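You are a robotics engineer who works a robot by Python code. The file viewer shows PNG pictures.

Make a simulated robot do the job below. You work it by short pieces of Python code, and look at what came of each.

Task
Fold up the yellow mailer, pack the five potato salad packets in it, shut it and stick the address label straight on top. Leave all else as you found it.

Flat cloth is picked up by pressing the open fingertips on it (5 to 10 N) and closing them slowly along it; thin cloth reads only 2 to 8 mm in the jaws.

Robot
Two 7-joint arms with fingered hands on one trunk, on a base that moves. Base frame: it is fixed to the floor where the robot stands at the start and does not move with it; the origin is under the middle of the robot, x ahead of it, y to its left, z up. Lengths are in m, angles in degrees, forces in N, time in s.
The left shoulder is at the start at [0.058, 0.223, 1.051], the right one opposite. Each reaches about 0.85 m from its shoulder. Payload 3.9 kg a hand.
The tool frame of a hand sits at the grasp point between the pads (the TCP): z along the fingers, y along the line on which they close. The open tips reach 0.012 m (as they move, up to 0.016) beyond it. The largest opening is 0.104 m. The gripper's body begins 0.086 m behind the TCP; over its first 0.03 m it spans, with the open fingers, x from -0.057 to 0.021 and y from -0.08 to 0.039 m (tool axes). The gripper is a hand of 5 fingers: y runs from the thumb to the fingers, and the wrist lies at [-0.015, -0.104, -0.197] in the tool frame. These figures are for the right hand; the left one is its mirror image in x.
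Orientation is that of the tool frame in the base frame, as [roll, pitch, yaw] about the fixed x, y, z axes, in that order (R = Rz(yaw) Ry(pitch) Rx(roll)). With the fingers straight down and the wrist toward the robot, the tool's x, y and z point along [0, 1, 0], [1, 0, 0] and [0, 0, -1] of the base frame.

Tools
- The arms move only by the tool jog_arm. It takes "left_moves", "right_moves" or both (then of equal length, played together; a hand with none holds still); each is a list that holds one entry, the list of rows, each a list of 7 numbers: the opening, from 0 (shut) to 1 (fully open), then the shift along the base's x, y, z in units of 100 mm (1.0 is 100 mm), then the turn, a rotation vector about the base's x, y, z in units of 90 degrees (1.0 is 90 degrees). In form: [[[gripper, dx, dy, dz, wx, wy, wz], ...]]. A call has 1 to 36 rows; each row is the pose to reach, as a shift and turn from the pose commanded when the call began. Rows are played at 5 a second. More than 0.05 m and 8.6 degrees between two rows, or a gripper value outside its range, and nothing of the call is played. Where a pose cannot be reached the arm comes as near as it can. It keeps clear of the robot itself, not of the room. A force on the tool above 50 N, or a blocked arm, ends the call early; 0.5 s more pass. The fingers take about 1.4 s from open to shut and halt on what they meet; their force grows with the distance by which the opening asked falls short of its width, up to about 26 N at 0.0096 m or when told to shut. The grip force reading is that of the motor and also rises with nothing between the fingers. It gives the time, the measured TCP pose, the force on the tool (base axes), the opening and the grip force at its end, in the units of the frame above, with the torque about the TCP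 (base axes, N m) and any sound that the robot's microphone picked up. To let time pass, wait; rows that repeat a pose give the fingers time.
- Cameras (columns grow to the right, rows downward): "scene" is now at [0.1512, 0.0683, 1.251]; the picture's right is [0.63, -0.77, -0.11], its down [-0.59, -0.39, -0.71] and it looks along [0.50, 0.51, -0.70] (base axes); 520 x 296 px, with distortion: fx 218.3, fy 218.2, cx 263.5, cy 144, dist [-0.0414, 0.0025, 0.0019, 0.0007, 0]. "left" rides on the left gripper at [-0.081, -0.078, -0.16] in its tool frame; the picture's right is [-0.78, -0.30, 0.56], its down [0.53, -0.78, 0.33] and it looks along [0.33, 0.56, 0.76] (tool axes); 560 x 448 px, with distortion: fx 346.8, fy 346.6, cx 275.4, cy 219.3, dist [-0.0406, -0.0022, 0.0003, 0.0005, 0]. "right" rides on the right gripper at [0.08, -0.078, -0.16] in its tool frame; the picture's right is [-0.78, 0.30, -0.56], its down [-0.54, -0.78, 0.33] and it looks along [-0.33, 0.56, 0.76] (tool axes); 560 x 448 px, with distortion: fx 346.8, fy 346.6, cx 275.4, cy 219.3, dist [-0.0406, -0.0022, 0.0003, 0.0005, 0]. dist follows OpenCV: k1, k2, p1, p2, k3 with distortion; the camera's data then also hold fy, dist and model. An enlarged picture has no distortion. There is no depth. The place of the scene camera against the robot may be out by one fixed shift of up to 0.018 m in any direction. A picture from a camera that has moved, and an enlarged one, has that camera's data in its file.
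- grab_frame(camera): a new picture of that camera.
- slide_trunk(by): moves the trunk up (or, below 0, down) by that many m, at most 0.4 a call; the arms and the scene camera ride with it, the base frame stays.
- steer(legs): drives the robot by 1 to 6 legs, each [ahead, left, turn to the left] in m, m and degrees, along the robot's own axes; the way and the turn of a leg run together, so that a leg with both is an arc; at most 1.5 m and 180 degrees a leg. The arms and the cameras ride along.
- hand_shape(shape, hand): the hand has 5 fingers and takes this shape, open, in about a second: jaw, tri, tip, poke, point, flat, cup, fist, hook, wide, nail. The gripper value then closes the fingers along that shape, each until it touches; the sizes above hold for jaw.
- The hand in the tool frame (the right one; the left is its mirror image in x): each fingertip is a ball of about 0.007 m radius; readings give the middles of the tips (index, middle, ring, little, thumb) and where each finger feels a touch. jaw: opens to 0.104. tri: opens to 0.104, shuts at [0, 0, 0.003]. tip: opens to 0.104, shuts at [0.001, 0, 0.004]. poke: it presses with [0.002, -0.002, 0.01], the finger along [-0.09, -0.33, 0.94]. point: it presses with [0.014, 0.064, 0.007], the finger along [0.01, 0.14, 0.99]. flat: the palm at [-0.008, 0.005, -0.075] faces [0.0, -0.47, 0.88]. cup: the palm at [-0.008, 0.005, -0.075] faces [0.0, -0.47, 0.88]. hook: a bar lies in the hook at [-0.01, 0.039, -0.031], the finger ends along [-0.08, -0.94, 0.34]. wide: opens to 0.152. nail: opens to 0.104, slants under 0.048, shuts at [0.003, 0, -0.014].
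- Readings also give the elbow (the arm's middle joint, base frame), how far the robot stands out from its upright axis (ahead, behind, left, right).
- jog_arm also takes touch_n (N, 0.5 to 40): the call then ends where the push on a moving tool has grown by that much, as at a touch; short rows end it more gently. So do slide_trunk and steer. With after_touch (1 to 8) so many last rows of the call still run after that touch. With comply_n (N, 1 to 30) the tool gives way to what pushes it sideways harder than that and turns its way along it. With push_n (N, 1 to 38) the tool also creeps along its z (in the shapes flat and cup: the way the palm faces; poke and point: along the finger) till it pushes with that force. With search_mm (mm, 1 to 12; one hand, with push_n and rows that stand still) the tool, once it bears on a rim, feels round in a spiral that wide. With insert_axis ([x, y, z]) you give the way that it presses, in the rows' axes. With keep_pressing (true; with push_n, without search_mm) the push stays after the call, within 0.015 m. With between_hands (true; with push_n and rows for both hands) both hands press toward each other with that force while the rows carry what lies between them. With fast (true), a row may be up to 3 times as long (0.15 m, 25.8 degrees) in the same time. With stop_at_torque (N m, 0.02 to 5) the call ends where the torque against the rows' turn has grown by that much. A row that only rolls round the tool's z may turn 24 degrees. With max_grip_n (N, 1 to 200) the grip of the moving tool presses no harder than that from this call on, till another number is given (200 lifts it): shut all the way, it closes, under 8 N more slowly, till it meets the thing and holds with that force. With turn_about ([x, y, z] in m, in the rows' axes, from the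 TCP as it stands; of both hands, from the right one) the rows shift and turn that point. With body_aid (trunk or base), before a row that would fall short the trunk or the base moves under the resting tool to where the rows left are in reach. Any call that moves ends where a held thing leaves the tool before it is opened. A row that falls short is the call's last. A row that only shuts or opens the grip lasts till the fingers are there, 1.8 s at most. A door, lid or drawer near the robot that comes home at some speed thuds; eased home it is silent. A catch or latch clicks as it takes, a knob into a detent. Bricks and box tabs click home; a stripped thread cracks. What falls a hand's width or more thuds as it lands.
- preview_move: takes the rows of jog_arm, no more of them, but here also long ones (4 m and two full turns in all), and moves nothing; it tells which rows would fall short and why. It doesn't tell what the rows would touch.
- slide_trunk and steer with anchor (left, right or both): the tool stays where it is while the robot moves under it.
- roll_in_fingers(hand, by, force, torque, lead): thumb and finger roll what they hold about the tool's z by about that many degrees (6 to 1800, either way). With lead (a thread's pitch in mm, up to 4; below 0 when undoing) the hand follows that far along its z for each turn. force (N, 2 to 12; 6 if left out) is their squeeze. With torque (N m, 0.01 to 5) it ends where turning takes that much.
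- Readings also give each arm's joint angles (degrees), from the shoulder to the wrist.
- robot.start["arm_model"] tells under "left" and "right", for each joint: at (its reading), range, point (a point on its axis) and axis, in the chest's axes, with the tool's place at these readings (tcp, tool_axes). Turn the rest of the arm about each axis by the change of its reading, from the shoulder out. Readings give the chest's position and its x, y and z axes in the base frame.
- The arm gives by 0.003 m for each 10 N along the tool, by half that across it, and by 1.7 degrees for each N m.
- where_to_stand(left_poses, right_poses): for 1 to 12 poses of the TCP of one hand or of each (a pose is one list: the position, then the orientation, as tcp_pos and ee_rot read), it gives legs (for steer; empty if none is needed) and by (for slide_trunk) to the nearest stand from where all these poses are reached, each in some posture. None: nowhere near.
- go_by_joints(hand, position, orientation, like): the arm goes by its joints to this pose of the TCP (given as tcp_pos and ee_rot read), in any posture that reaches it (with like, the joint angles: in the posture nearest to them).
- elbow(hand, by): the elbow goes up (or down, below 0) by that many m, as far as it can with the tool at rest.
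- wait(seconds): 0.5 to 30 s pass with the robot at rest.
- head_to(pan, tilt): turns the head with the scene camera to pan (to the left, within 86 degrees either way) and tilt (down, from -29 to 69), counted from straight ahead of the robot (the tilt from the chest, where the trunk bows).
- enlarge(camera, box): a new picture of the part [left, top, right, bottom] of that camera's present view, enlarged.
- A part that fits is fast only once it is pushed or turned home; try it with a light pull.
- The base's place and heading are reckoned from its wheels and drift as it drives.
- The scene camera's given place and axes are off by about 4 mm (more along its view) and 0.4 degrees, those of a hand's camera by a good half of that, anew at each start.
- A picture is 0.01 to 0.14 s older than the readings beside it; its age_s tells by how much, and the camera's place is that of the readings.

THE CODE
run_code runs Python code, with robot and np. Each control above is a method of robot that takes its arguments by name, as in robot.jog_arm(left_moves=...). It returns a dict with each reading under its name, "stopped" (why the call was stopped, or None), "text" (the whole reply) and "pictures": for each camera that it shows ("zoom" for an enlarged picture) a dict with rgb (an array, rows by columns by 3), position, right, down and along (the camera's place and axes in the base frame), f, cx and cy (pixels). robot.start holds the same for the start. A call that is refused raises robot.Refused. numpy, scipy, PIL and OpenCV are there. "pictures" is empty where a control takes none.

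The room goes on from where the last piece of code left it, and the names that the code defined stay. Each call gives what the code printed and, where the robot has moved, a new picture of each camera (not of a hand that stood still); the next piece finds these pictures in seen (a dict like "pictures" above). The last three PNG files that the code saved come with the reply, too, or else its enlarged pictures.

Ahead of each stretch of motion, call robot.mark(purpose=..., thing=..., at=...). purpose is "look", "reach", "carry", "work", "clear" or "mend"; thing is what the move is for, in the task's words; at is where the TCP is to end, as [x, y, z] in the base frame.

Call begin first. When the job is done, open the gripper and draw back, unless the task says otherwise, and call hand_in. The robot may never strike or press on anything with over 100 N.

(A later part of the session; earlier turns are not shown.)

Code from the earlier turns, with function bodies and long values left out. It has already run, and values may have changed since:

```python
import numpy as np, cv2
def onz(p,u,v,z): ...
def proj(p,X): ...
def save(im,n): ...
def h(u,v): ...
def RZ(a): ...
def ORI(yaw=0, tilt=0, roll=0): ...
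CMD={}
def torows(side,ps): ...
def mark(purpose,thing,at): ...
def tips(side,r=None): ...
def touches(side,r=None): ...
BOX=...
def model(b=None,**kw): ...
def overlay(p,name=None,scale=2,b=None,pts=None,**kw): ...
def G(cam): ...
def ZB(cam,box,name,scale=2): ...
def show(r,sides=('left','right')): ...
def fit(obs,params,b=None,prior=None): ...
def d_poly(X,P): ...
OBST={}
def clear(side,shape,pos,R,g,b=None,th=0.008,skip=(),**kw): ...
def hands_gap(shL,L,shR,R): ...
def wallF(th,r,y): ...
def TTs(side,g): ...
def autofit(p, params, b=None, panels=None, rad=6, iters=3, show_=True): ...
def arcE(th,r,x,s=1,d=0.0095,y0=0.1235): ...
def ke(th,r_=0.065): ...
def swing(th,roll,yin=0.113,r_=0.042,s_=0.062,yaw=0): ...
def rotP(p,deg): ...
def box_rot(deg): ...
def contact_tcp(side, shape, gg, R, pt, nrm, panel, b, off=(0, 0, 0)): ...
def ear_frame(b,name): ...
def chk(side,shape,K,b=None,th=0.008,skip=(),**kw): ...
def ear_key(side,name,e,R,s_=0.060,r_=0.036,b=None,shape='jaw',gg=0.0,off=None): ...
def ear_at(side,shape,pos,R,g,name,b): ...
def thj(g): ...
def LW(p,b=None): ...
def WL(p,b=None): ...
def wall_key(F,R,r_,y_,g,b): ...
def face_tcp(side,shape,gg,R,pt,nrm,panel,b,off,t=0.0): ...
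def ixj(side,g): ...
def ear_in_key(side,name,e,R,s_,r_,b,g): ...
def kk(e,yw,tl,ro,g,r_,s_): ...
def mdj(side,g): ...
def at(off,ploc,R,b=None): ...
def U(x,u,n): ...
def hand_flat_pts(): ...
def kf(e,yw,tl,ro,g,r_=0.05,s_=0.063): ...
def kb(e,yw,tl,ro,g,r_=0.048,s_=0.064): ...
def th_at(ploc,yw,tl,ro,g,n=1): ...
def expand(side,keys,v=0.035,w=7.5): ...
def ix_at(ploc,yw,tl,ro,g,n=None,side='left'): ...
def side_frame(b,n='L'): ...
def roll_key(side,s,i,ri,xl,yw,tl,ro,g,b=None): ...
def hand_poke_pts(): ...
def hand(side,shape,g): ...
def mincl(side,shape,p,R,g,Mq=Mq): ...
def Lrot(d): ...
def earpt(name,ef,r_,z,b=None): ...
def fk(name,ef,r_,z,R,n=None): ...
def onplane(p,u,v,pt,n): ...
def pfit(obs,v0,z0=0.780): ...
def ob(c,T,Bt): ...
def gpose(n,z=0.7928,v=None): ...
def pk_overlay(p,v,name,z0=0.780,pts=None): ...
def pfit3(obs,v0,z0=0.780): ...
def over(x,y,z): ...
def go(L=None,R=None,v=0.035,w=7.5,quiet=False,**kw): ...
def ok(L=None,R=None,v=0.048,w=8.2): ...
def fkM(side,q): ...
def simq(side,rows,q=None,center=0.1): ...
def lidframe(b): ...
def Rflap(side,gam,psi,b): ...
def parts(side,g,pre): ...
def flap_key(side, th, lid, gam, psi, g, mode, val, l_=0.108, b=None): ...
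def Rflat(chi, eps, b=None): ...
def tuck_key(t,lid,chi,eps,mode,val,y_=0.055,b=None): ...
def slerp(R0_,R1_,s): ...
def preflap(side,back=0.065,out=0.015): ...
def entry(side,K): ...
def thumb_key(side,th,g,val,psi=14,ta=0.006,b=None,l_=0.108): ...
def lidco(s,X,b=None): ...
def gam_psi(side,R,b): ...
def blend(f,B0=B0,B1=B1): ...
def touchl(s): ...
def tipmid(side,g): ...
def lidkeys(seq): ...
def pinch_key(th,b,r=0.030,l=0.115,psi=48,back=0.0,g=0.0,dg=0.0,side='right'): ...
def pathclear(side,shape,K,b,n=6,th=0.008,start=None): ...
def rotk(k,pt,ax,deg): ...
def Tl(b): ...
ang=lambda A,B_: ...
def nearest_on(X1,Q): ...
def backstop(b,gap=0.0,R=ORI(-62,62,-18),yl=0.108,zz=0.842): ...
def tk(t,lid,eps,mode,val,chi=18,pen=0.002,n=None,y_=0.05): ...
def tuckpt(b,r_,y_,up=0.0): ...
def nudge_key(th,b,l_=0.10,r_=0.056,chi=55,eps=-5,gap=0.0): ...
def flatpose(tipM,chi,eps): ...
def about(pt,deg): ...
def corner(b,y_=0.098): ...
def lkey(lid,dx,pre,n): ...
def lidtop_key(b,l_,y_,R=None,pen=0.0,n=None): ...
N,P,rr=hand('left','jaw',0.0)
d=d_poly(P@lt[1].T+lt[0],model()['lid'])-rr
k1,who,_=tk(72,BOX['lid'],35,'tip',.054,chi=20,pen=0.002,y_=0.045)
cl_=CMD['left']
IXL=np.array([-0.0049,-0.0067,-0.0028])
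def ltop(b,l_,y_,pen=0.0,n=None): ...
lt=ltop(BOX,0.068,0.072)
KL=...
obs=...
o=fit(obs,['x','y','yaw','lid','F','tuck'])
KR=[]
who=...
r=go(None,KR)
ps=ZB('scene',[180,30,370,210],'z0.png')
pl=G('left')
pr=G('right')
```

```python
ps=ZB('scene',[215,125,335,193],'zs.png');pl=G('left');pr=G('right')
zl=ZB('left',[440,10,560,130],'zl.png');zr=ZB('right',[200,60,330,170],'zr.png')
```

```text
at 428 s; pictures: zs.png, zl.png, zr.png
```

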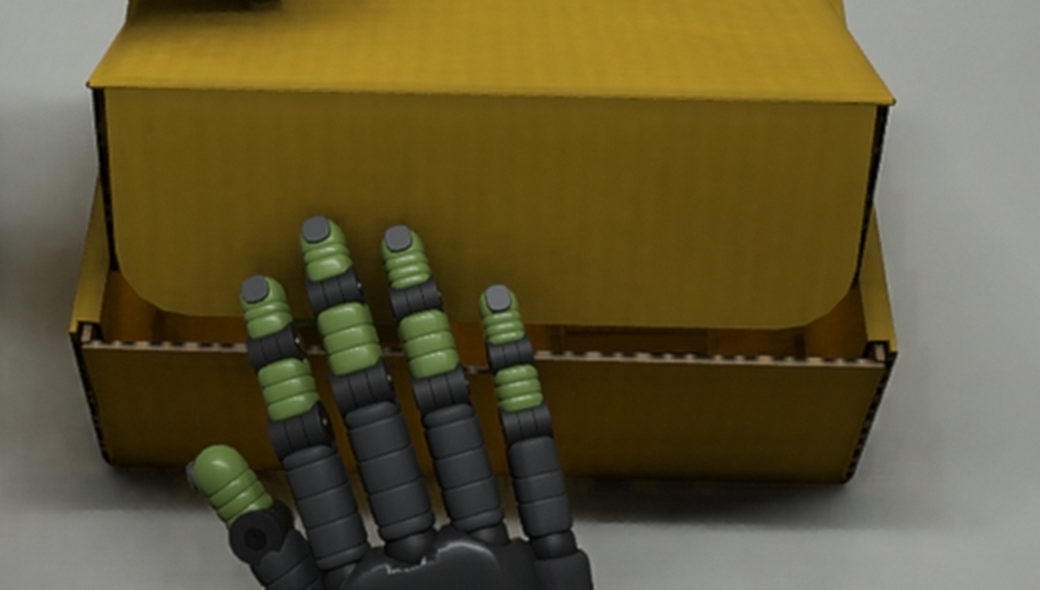

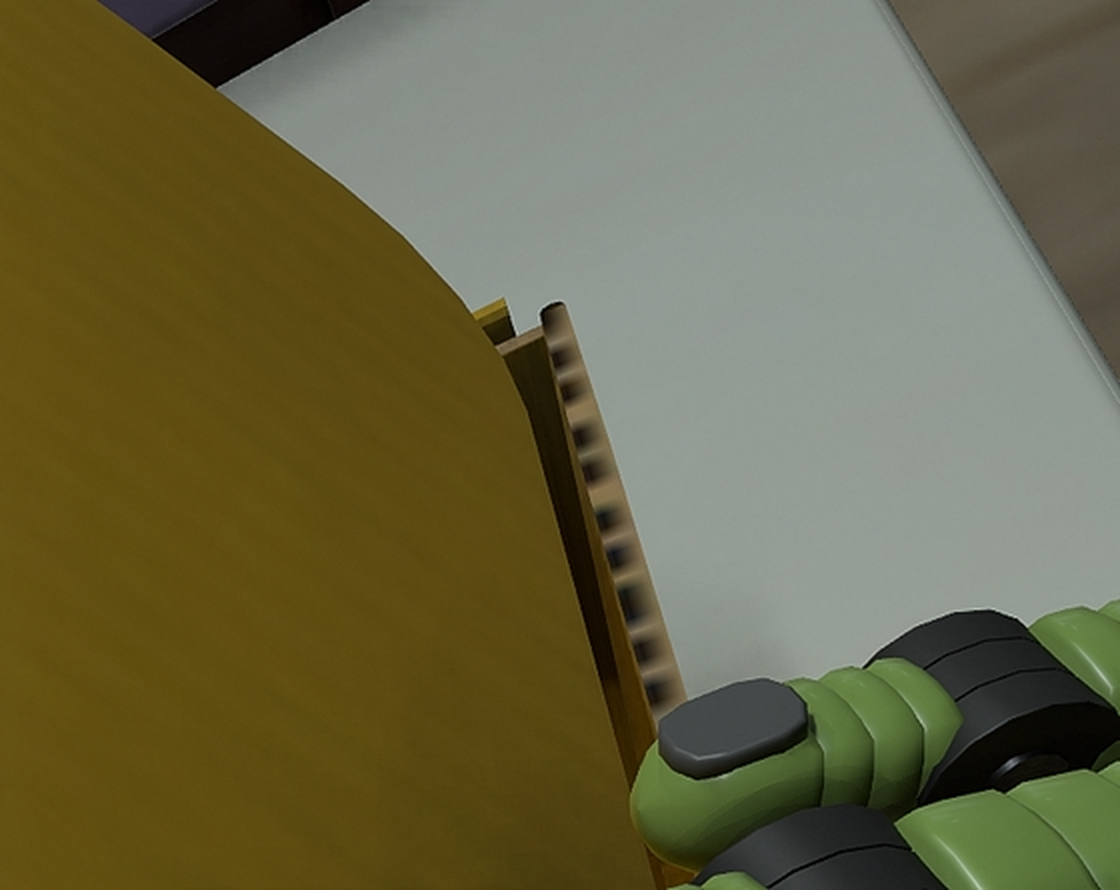

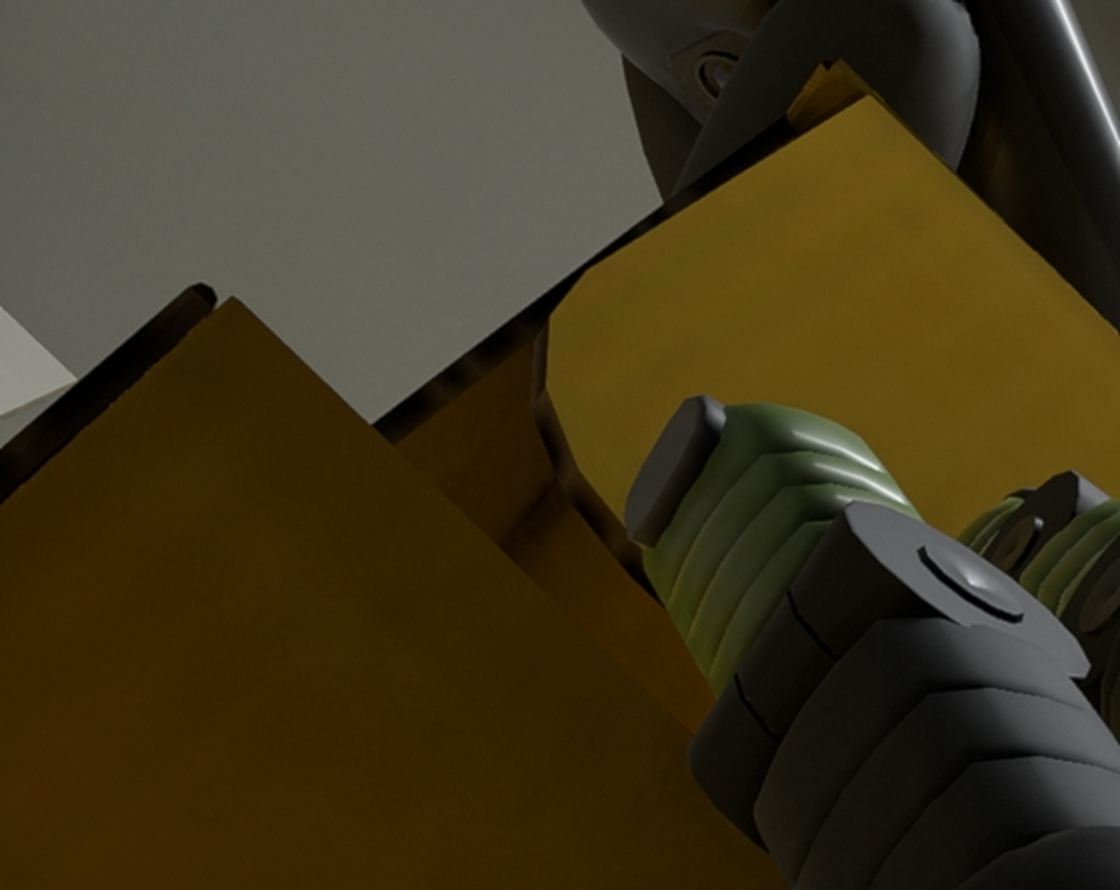

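```python
def ray(p,uv):
    X=onz(p,*h(*uv),0.5) if False else None
    u,v=h(*uv);d=p['along']+p['right']*(u-p['cx'])/p['f']+p['down']*(v-p['cy'])/p['f'];return np.array(p['position']),d/np.linalg.norm(d)
def yline(obsl,yaw):
    Rz=RZ(np.radians(yaw));A=[];bb=[]
    for p,uv in obsl:
        o,d=ray(p,uv);o=Rz.T@o;d=Rz.T@d;n=np.array([-d[2],d[0]]);n/=np.linalg.norm(n);A.append(n);bb.append(n@o[[0,2]])
    A=np.array(A);bb=np.array(bb);x=np.linalg.lstsq(A,bb,rcond=None)[0];return x.round(4),((A@x-bb)*1000).round(1)
# yaw from the crease in the scene zoom
P1=ray(ps,(92,86));P2=ray(ps,(892,103));f=lambda P,z:P[0]+P[1]*(z-P[0][2])/P[1][2]
d=f(P1,0.952)-f(P2,0.952);yw=np.degrees(np.arctan2(-d[0],d[1]));print('yaw',yw,np.linalg.norm(d),f(P1,0.952),f(P2,0.952))
print('tuck tip',yline([(ps,(620,326)),(zl,(590,620)),(zr,(600,495))],yw))
print('wall inner',yline([(ps,(620,351)),(zl,(603,555))],yw))
print('wall outer',yline([(ps,(620,359)),(zl,(635,530)),(zr,(400,447))],yw))
print('crease',yline([(ps,(620,100)),(pl,(812,400)),(zr,(1000,213))],yw))
Rz=RZ(np.radians(yw));print([ (Rz.T@np.array(X)).round(4) for X in touches('right') if X is not None],[(Rz.T@np.array(X)).round(4) for X in tips('right')])
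```

```text
yaw -0.7636064338991755 0.2274797381844313 [-0.08774395  0.08617203  0.952     ] [-0.09077558 -0.14128751  0.952     ]
tuck tip (array([-0.117 ,  0.8764]), array([-1.3,  1.4,  0.8]))
wall inner (array([-0.1207,  0.8704]), array([-0., -0.]))
wall outer (array([-0.1219,  0.8651]), array([-1.5,  1.7,  0.9]))
crease (array([-0.0839,  0.9453]), array([ 0.1, -0.1, -0. ]))
[array([-0.1   ,  0.0209,  0.902 ]), array([-0.1014, -0.0023,  0.9008])] [array([-0.1182,  0.0386,  0.893 ]), array([-0.1048,  0.0207,  0.9044]), array([-0.1066, -0.0035,  0.903 ]), array([-0.1193, -0.0326,  0.8935]), array([-0.1572,  0.0504,  0.8603])]
at 428 s; pictures: none, as the robot has not moved
```

```python
rayh=ray
def ray(p,u,v):
    x=np.array([(u-p['cx'])/p['f'],(v-p['cy'])/p.get('fy',p['f'])])
    if p.get('dist') is not None and np.any(p['dist']):
        x=cv2.undistortPoints(x.reshape(1,1,2).astype(float),np.eye(3),np.array(p['dist'],float)).ravel()
    d=np.array(p['along'])+np.array(p['right'])*x[0]+np.array(p['down'])*x[1];return np.array(p['position']),d/np.linalg.norm(d)
def rayh(p,uv):return ray(p,*h(*uv))
def yline(obsl,yaw):
    Rz=RZ(np.radians(yaw));A=[];bb=[]
    for p,uv in obsl:
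        o,d=rayh(p,uv);o=Rz.T@o;d=Rz.T@d;n=np.array([-d[2],d[0]]);n/=np.linalg.norm(n);A.append(n);bb.append(n@o[[0,2]])
    A=np.array(A);bb=np.array(bb);x=np.linalg.lstsq(A,bb,rcond=None)[0];return x.round(4),((A@x-bb)*1000).round(1)
X=onz(pl,500,60,0.8);print(proj(pl,X),list(pl.keys()))
cl_=CMD['left'];cr_=CMD['right']
nrm=lambda e:np.array([np.sin(np.radians(e)),0,np.cos(np.radians(e))])
KL=[tuple(cl_)+(2,),(cl_[0]-nrm(28)*0.009,cl_[1],0.0,3),(cl_[0]-nrm(26)*0.0155,cl_[1],0.0,3)]
KR=[(cr_[0]+[0.004,0,-0.001],cr_[1],1.0,2),(cr_[0]+[0.002,0,-0.009],cr_[1],1.0,3),(cr_[0]+[-0.008,0,-0.009],cr_[1],1.0,3)]
assert ok(KL,KR)
mark('work','lid of the mailer',KL[-1][0])
r=go(KL,KR);print(r['text'][-200:] if 'sound' in r['text'] else '')
ps=ZB('scene',[215,125,335,193],'zs.png');zl=ZB('left',[440,10,560,130],'zl.png');zr=ZB('right',[200,60,330,170],'zr.png')
```

```text
[[499.95632694  59.99318785]] ['position', 'right', 'down', 'along', 'f', 'cx', 'cy', 'fy', 'dist', 'model', 'age_s', 'rgb']
  off left [0.0004 0.0028 0.0039] 0.7
  off right [-0.0001 -0.0017 -0.0013] 0.7
t 430.1 stopped None
left M [-8.000e-04  5.430e-02  8.986e-01] [-67.6, 18.5, -0.2] F [ 0.2 -0.1  6.8] open 0.0 grip 25.8 q [60, 33, -58, 84, -89, 50, 144]
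   index [-0.0057  0.0476  0.8958] thumb [7.000e-04 5.440e-02 8.979e-01]
right M [-0.1314  0.0024  0.7892] [13.2, 66.5, -13.1] F [ 0.5 -0.4  0.6] open 0.0001 grip 0.0 q [8, 20, -62, 95, 77, 50, -78]
   index [-0.1242  0.0392  0.8825] thumb [-0.1635  0.0514  0.8502]
at 430 s; pictures: scene, right, left, zs.png, zl.png, zr.png
```

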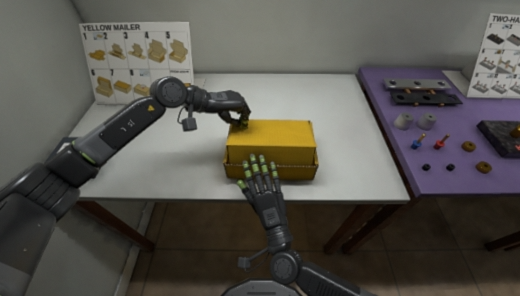

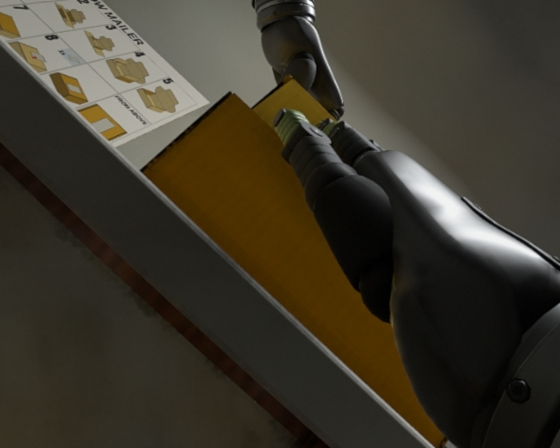

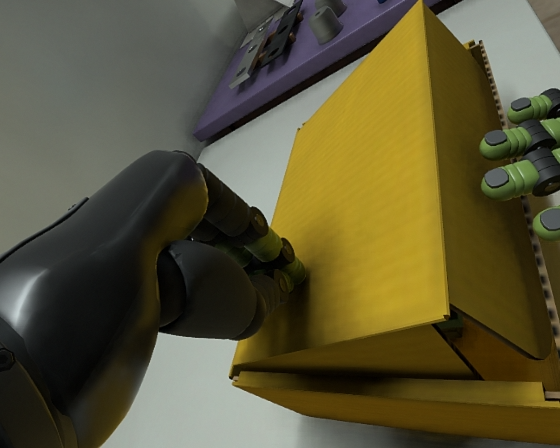

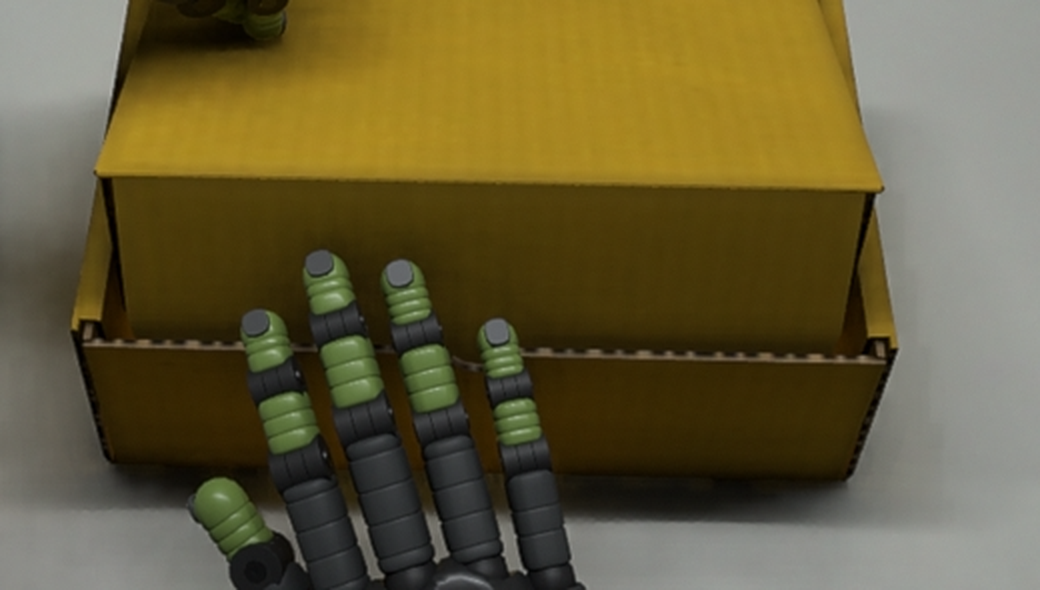

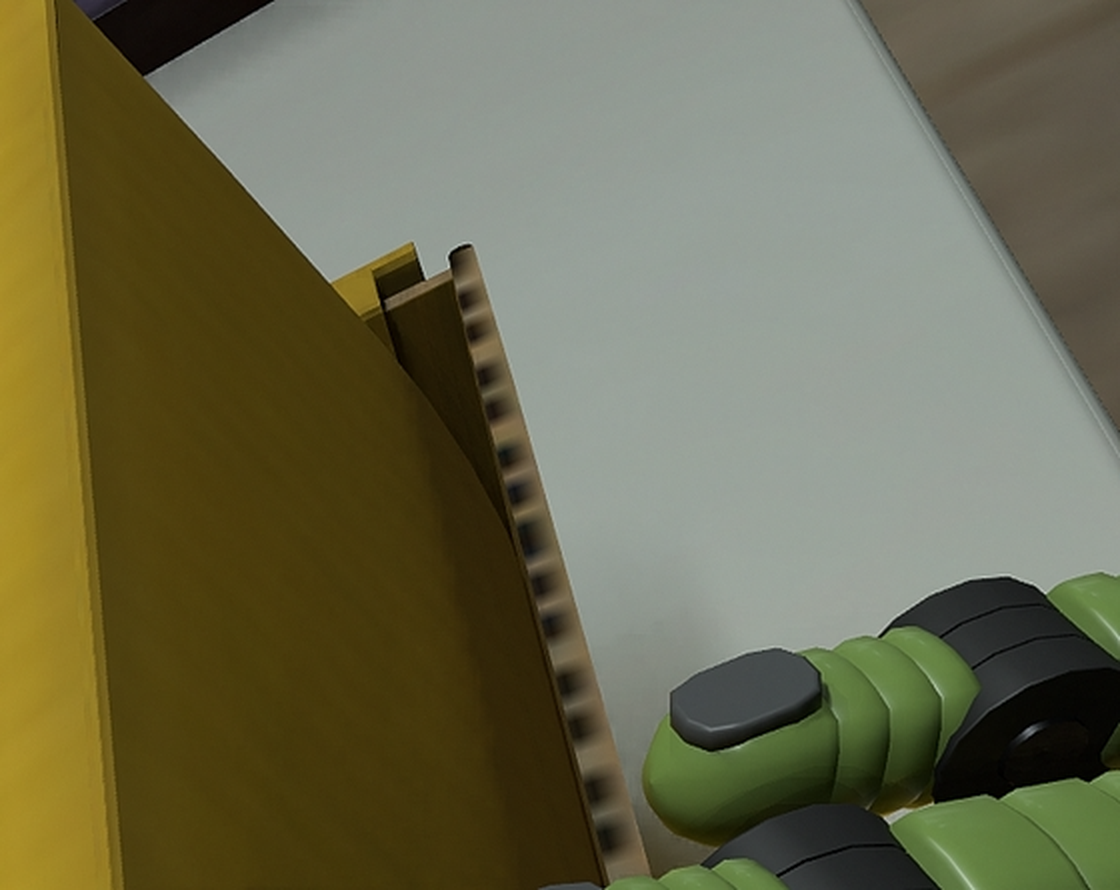

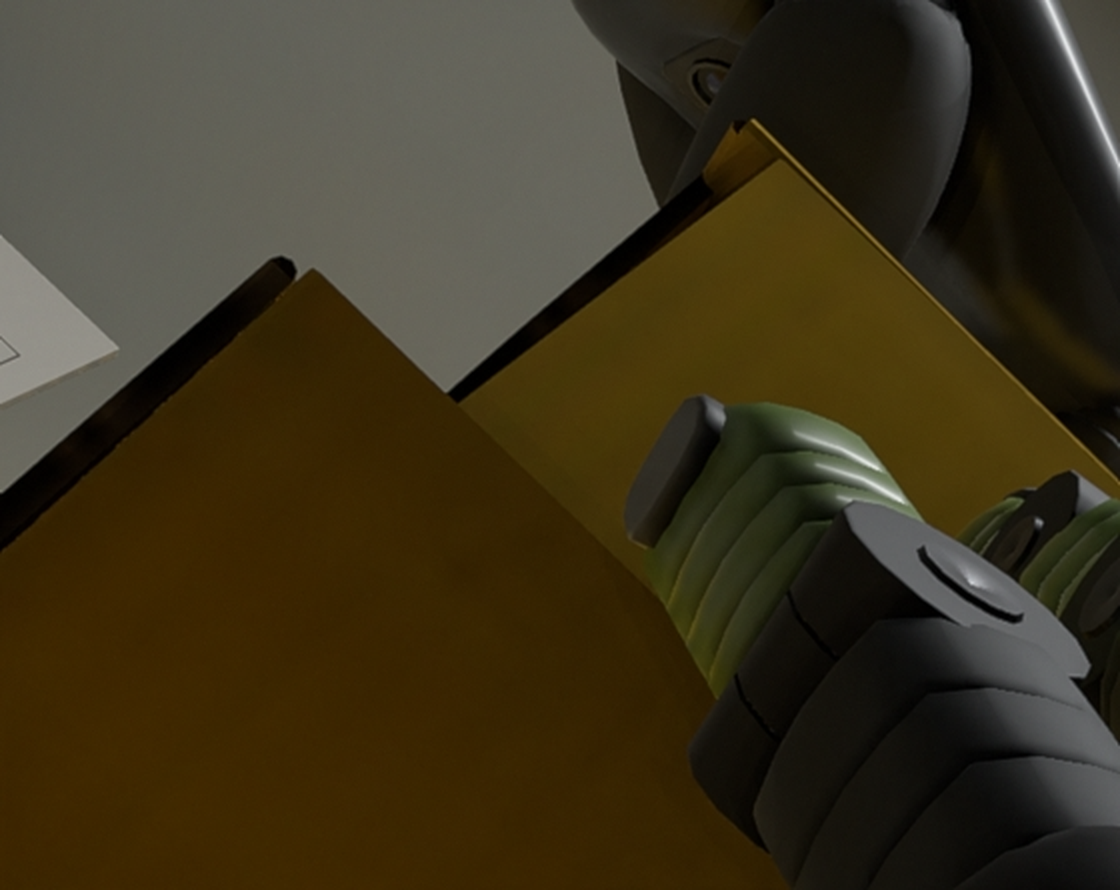

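```python
cl_=CMD['left'];cr_=CMD['right'];print(cl_[0])
KL=[(cl_[0]+[-0.003,0,-0.012],cl_[1],0.0,3),(np.array([cl_[0][0]-0.0045,cl_[0][1],0.8705]),cl_[1],0.0,3),(None,None,None,1)]
KR=[(cr_[0]+[-0.022,0,0.006],cr_[1],1.0,2),(cr_[0]+[-0.04,-0.02,0.045],slerp(cr_[1],Rflat(30,10),0.5),1.0,5)]
assert ok(KL,KR)
mark('work','lid of the mailer',KL[1][0])
r=go(KL,KR);print([l for l in r['text'].split('\n') if 'sound' in l or 'click' in l])
ps=ZB('scene',[205,110,345,190],'zs.png');pl=G('left');pr=G('right')
save(cv2.resize(pl['rgb'],None,fx=2,fy=2,interpolation=cv2.INTER_CUBIC),'l.png');save(cv2.resize(pr['rgb'],None,fx=2,fy=2,interpolation=cv2.INTER_CUBIC),'r.png')
```

```text
[-0.00117258  0.0515091   0.89472656]
  off left [0.0017 0.0009 0.0049] 0.6
t 432.0 stopped None
left M [-0.004   0.0524  0.8754] [-67.6, 18.4, 0.0] F [-0.  -0.5  4.4] open 0.0 grip 26.3 q [58, 33, -58, 83, -89, 48, 142]
   index [-0.0089  0.0457  0.8726] thumb [-0.0025  0.0525  0.8747]
right M [-0.1717 -0.0143  0.8366] [20.9, 51.1, -10.1] F [-1.3 -0.2  0. ] open 0.0001 grip 0.1 q [2, 28, -55, 121, 116, 41, -113]
   index [-0.1432  0.0264  0.924 ] thumb [-0.1905  0.0345  0.9031]
[]
at 432 s; pictures: scene, right, left, zs.png, l.png, r.png
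```

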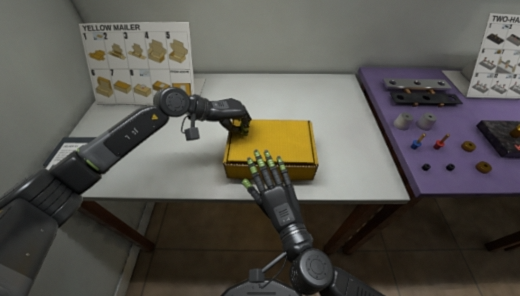

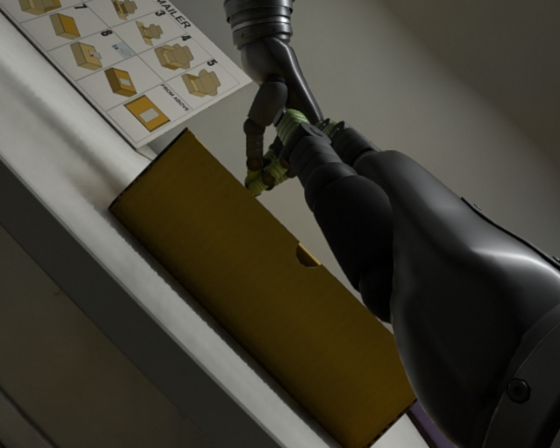

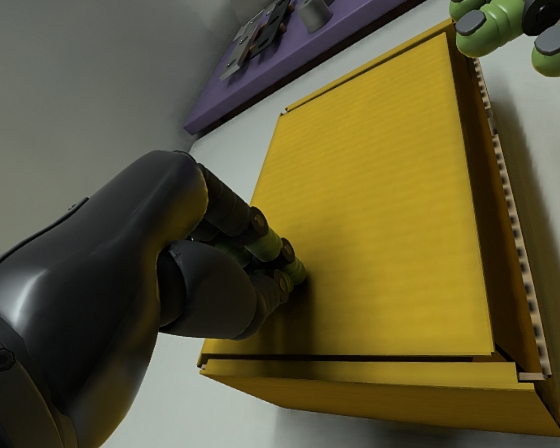

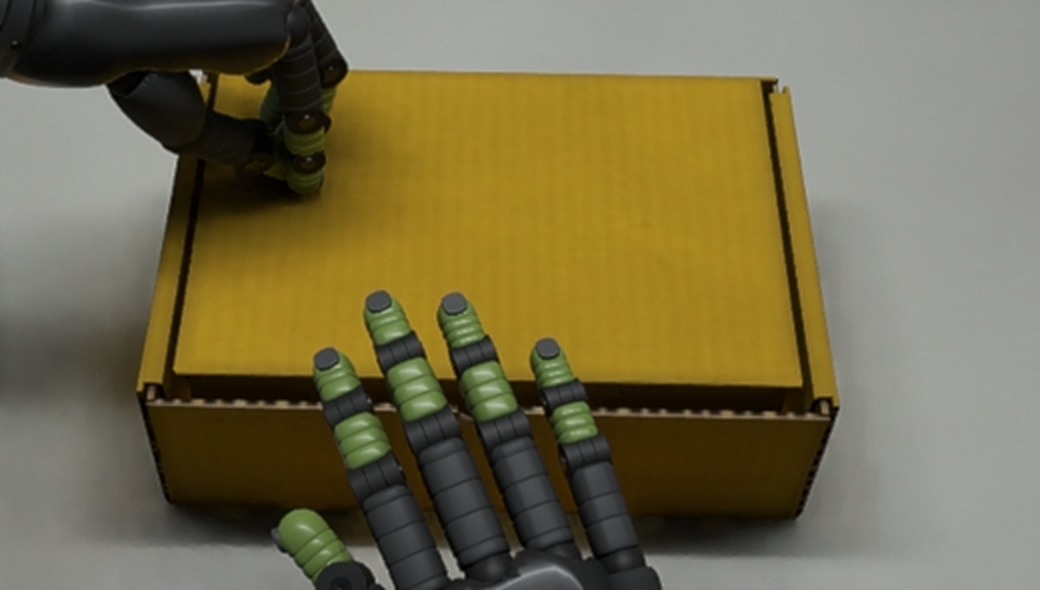

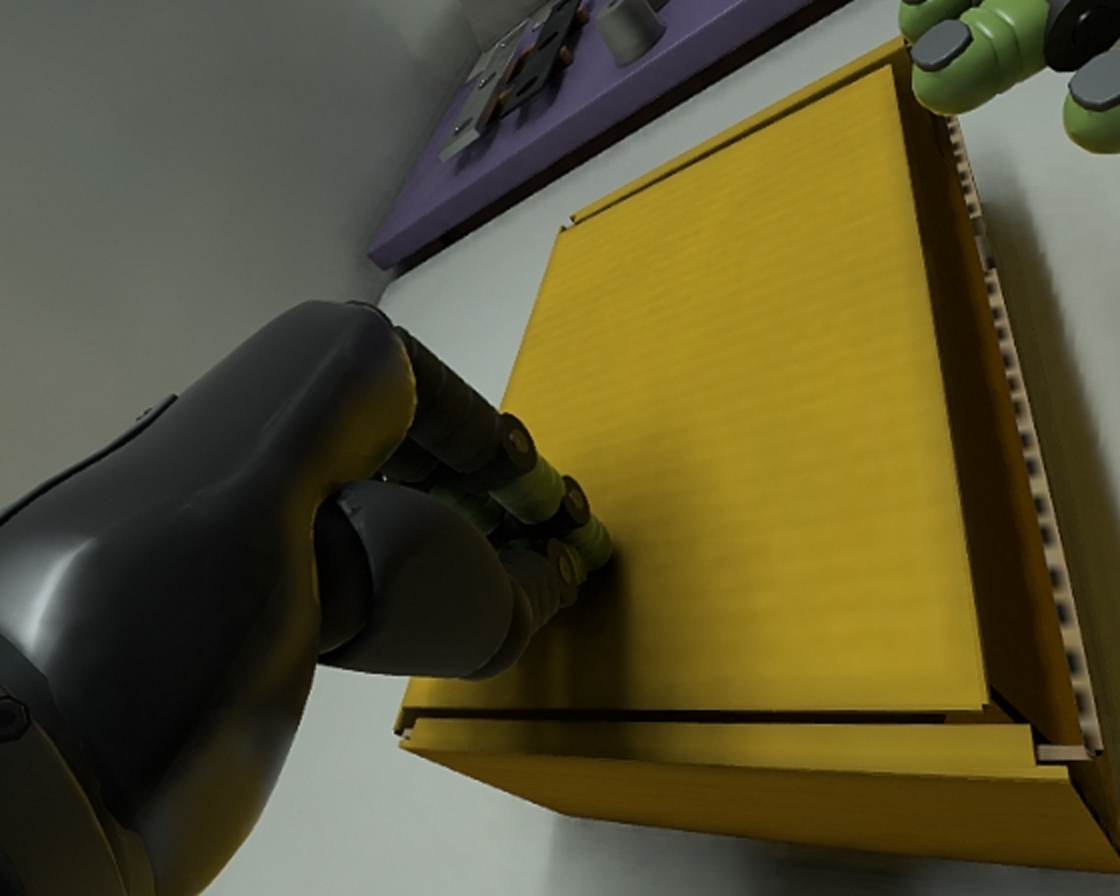

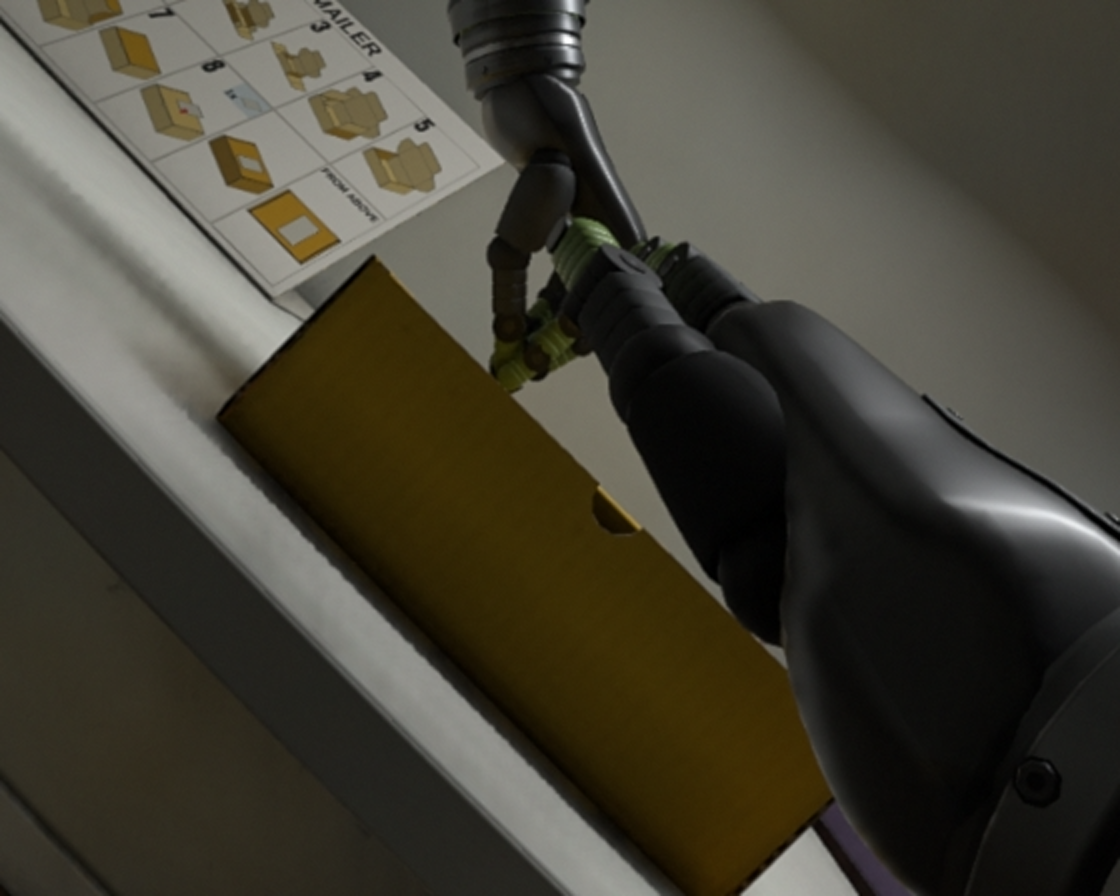

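```python
zs=ZB('scene',[120,55,200,110],'sheet.png')
RL=ORI(0,85,0);PG=np.array([-0.215,0.577,0.856])
cl_=CMD['left']
KL=[(cl_[0]+[0,0,-0.003],cl_[1],0.0,1),(None,None,None,1),(np.array([-0.008,0.07,0.925]),cl_[1],0.0,2),(np.array([-0.11,0.29,0.975]),slerp(cl_[1],RL,0.45),0.15),(np.array([-0.205,0.50,0.925]),slerp(cl_[1],RL,0.85),0.3),(PG,RL,0.35)]
print(pathclear('left','jaw',KL[3:],dict(BOX,lid=90,tuck=90),th=0.03,start=KL[2]))
for extra in([],[(np.array([-0.139,0.577,0.85]),RL,0.0)],[(np.array([-0.139,0.577,0.85]),RL,0.0),(np.array([-0.2,0.5,0.95]),ORI(0,70),0.0),(np.array([-0.12,-0.045,0.96]),ORI(-1,62),0.0),(np.array([-0.085,-0.045,0.92]),ORI(-1,62),0.0)]):
    P_={'left':[list(k[:3]) for k in KL+extra]}
    pv=robot.preview_move(left_moves=[torows('left',P_['left'])]);print(pv['text'][:400])
print(OBST)
```

```text
{}
Traceback (most recent call last):
  File "code299", line 8, in <module>
    pv=robot.preview_move(left_moves=[torows('left',P_['left'])]);print(pv['text'][:400])
                                      ~~~~~~^^^^^^^^^^^^^^^^^^^
  File "code17", line 22, in torows
    return [[float(np.clip(g,0,1))]+((RM@(p-p0))*10).tolist()+(RM@Rot.from_matrix(R@Rc.T).as_rotvec()/(np.pi/2)).tolist() for p,R,g in ps]
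                   ~~~~~~~^^^^^^^
TypeError: '>=' not supported between instances of 'NoneType' and 'int'
at 432 s; pictures: sheet.png
```

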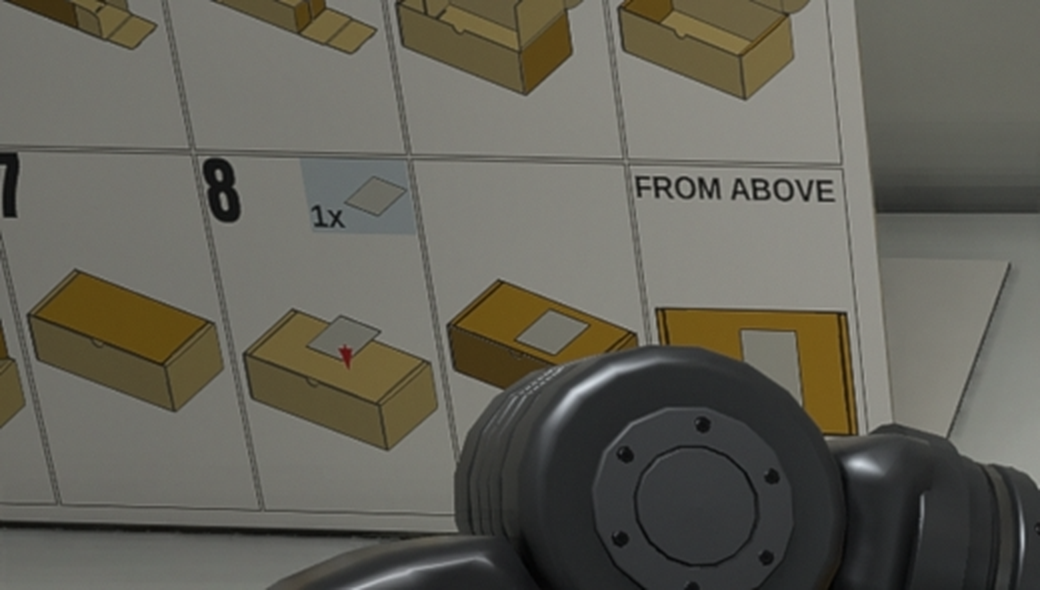

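```python
KL[1]=KL[0]
for extra in([],[(np.array([-0.139,0.577,0.85]),RL,0.0)],[(np.array([-0.139,0.577,0.85]),RL,0.0),(np.array([-0.2,0.5,0.95]),ORI(0,70),0.0),(np.array([-0.12,-0.045,0.96]),ORI(-1,62),0.0),(np.array([-0.085,-0.045,0.92]),ORI(-1,62),0.0)]):
    pv=robot.preview_move(left_moves=[torows('left',[list(k[:3]) for k in KL+extra])]);print(pv['text'][:500])
print(OBST)
```

```text
every row is in reach
left fingertips at the last pose, as now bent (base frame): [[0.196, 0.649, 0.86], [0.187, 0.665, 0.858], [0.177, 0.679, 0.861], [0.16, 0.688, 0.864], [0.188, 0.655, 0.858]]
every row is in reach
left fingertips at the last pose, as now bent (base frame): [[0.264, 0.682, 0.854], [0.256, 0.697, 0.852], [0.246, 0.712, 0.855], [0.229, 0.72, 0.858], [0.257, 0.687, 0.852]]
left hand would fall short: row 10 (row 10: the arm would meet the other arm; short by 0.006 m and 0.0 degrees; the last pose is in reach with the trunk moved by -0.05 m; with body_aid the robot looks for a place from which the rows are in reach)
left fingertips at the last pose, as now bent (base frame): [[0.579, 0.142, 0.922], [0.57, 0.158, 0.921], [0.562, 0.173, 0.925], [0.547, 0.183, 0.932], [0.572, 0.148, 0.922]]
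{'disp': ((-0.13, 0.505, 0.78), (-0.008, 0.66, 0.875)), 'sheet': ((0.216, 0.26, 0.78), (0.42, 0.7, 1.1))}
at 432 s; pictures: scene
```

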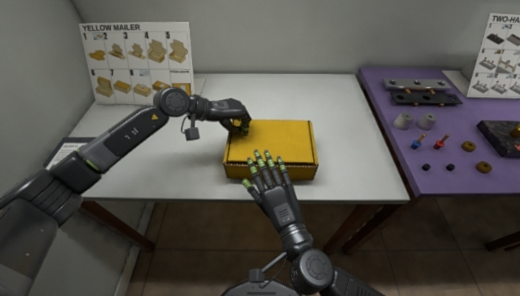

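```python
cr_=CMD['right']
WR=flatpose((-0.075,-0.20,0.925),55,-5)
KR=[tuple(cr_)+(3,),flatpose((-0.12,-0.09,0.935),45,8),WR]
KL=[(cl_[0]+[0,0,-0.003],cl_[1],0.0,1),(cl_[0]+[0,0,-0.003],cl_[1],0.0,2)]+KL[2:]
assert ok(KL,KR)
mark('reach','address label',PG)
r=go(KL,KR,v=0.048,w=8.2);print([l for l in r['text'].split('\n') if 'sound' in l or 'click' in l or 'elbow' in l])
ps=ZB('scene',[205,110,345,190],'zs.png');pl=G('left');zd=ZB('scene',[20,120,140,190],'zd.png')
save(cv2.resize(pl['rgb'],None,fx=2,fy=2,interpolation=cv2.INTER_CUBIC),'l.png')
```

```text
off left [0.0003 0.0023 0.0013] 0.5
  off right [ 0.0007 -0.0006  0.005 ] 0.7
t 437.7 stopped None
left M [-0.2147  0.5793  0.8573] [-0.4, 85.2, -0.3] F [-0.5  0.5  0.4] open 0.036 grip 0.0 q [-10, 23, 46, 65, -20, 69, 55]
   index [-0.2091  0.5733  0.8821] thumb [-0.2136  0.5803  0.8308]
right M [-0.1406 -0.2603  0.8688] [52.8, 25.4, 4.0] F [ 0.1 -0.3  0.7] open 0.0001 grip 0.0 q [64, 82, -89, 110, 151, -21, -80]
   index [-0.1003 -0.1948  0.9336] thumb [-0.1489 -0.2135  0.9387]
['left_elbow: [-0.0548, 0.298, 0.8673]', 'right_elbow: [0.4352, -0.4714, 1.1324]']
at 438 s; pictures: scene, right, left, zs.png, zd.png, l.png
```

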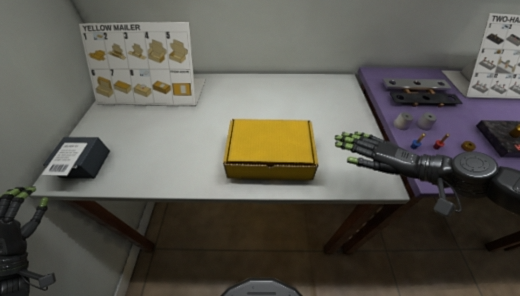

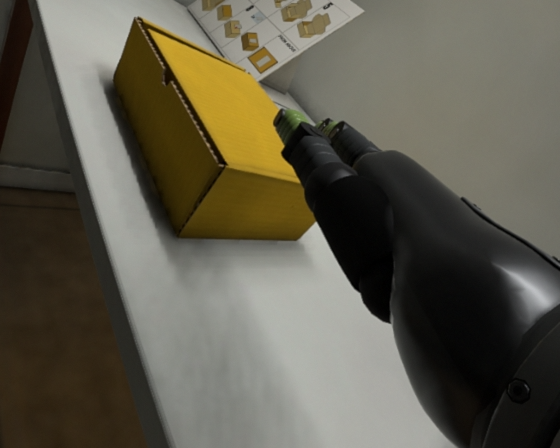

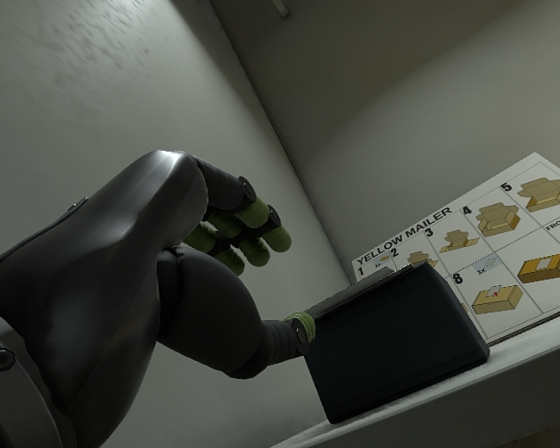

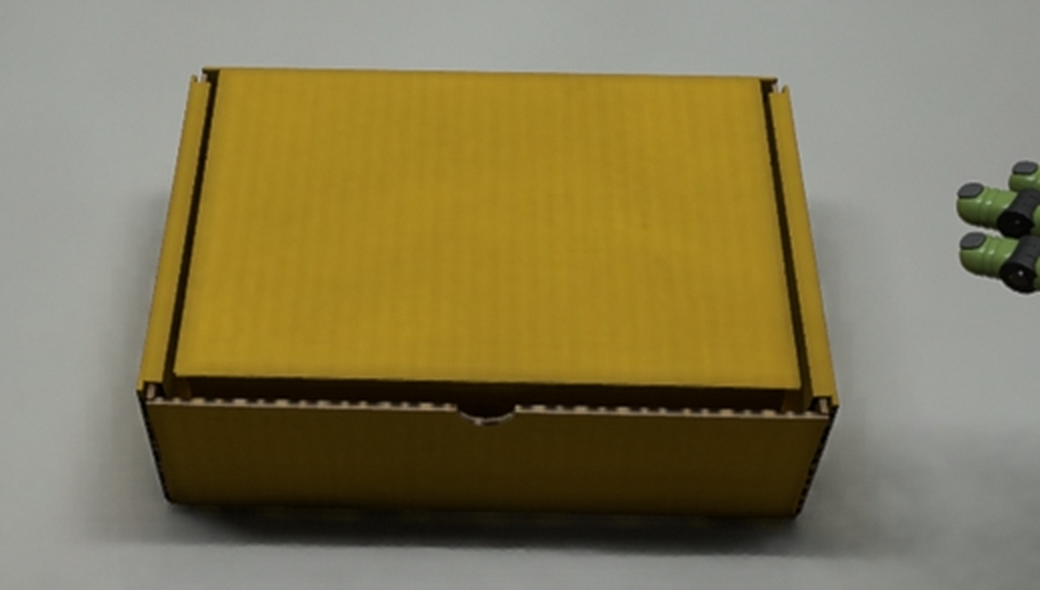

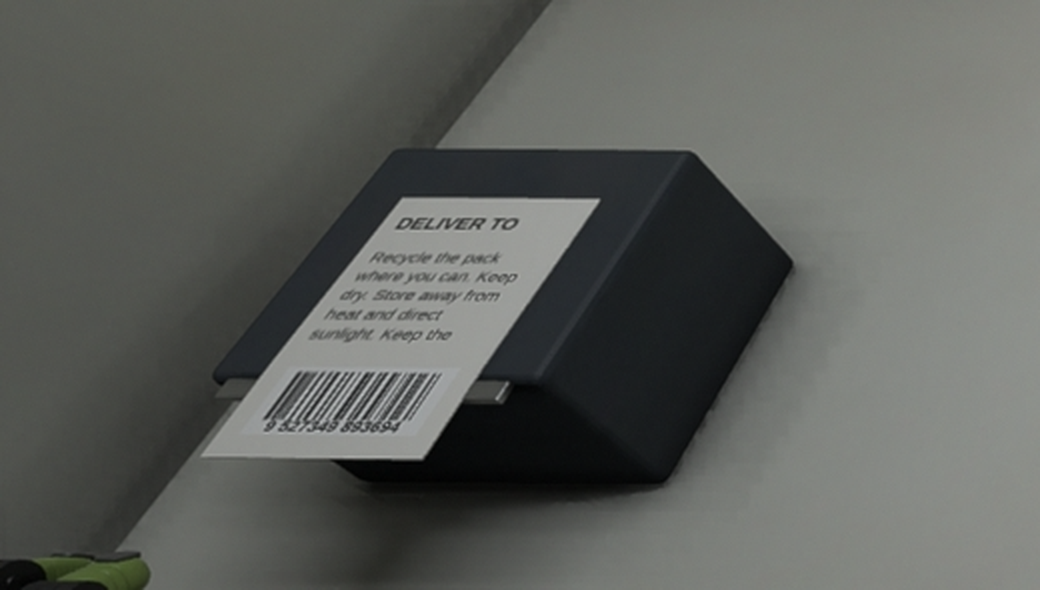

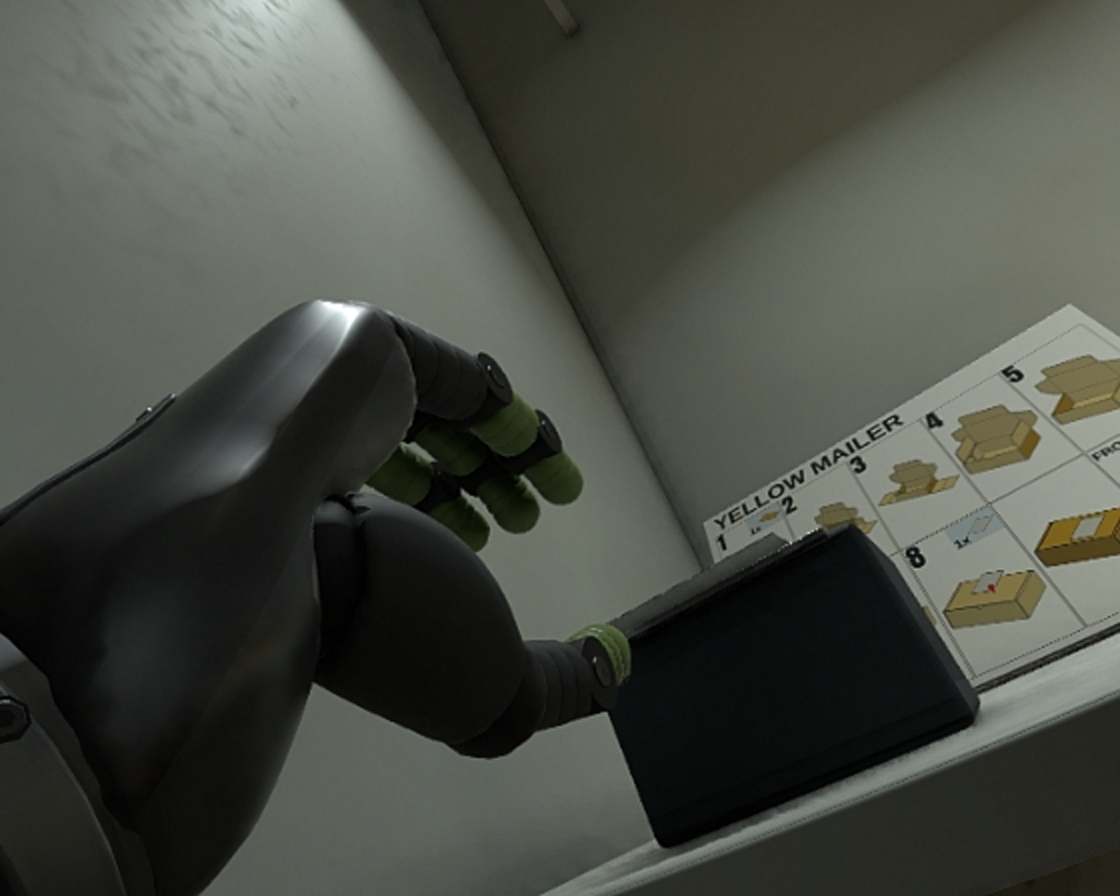

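```python
zl=ZB('left',[285,235,445,363],'zl.png');zd=ZB('scene',[25,135,115,186],'zd.png')
```

```text
at 438 s; pictures: zl.png, zd.png
```

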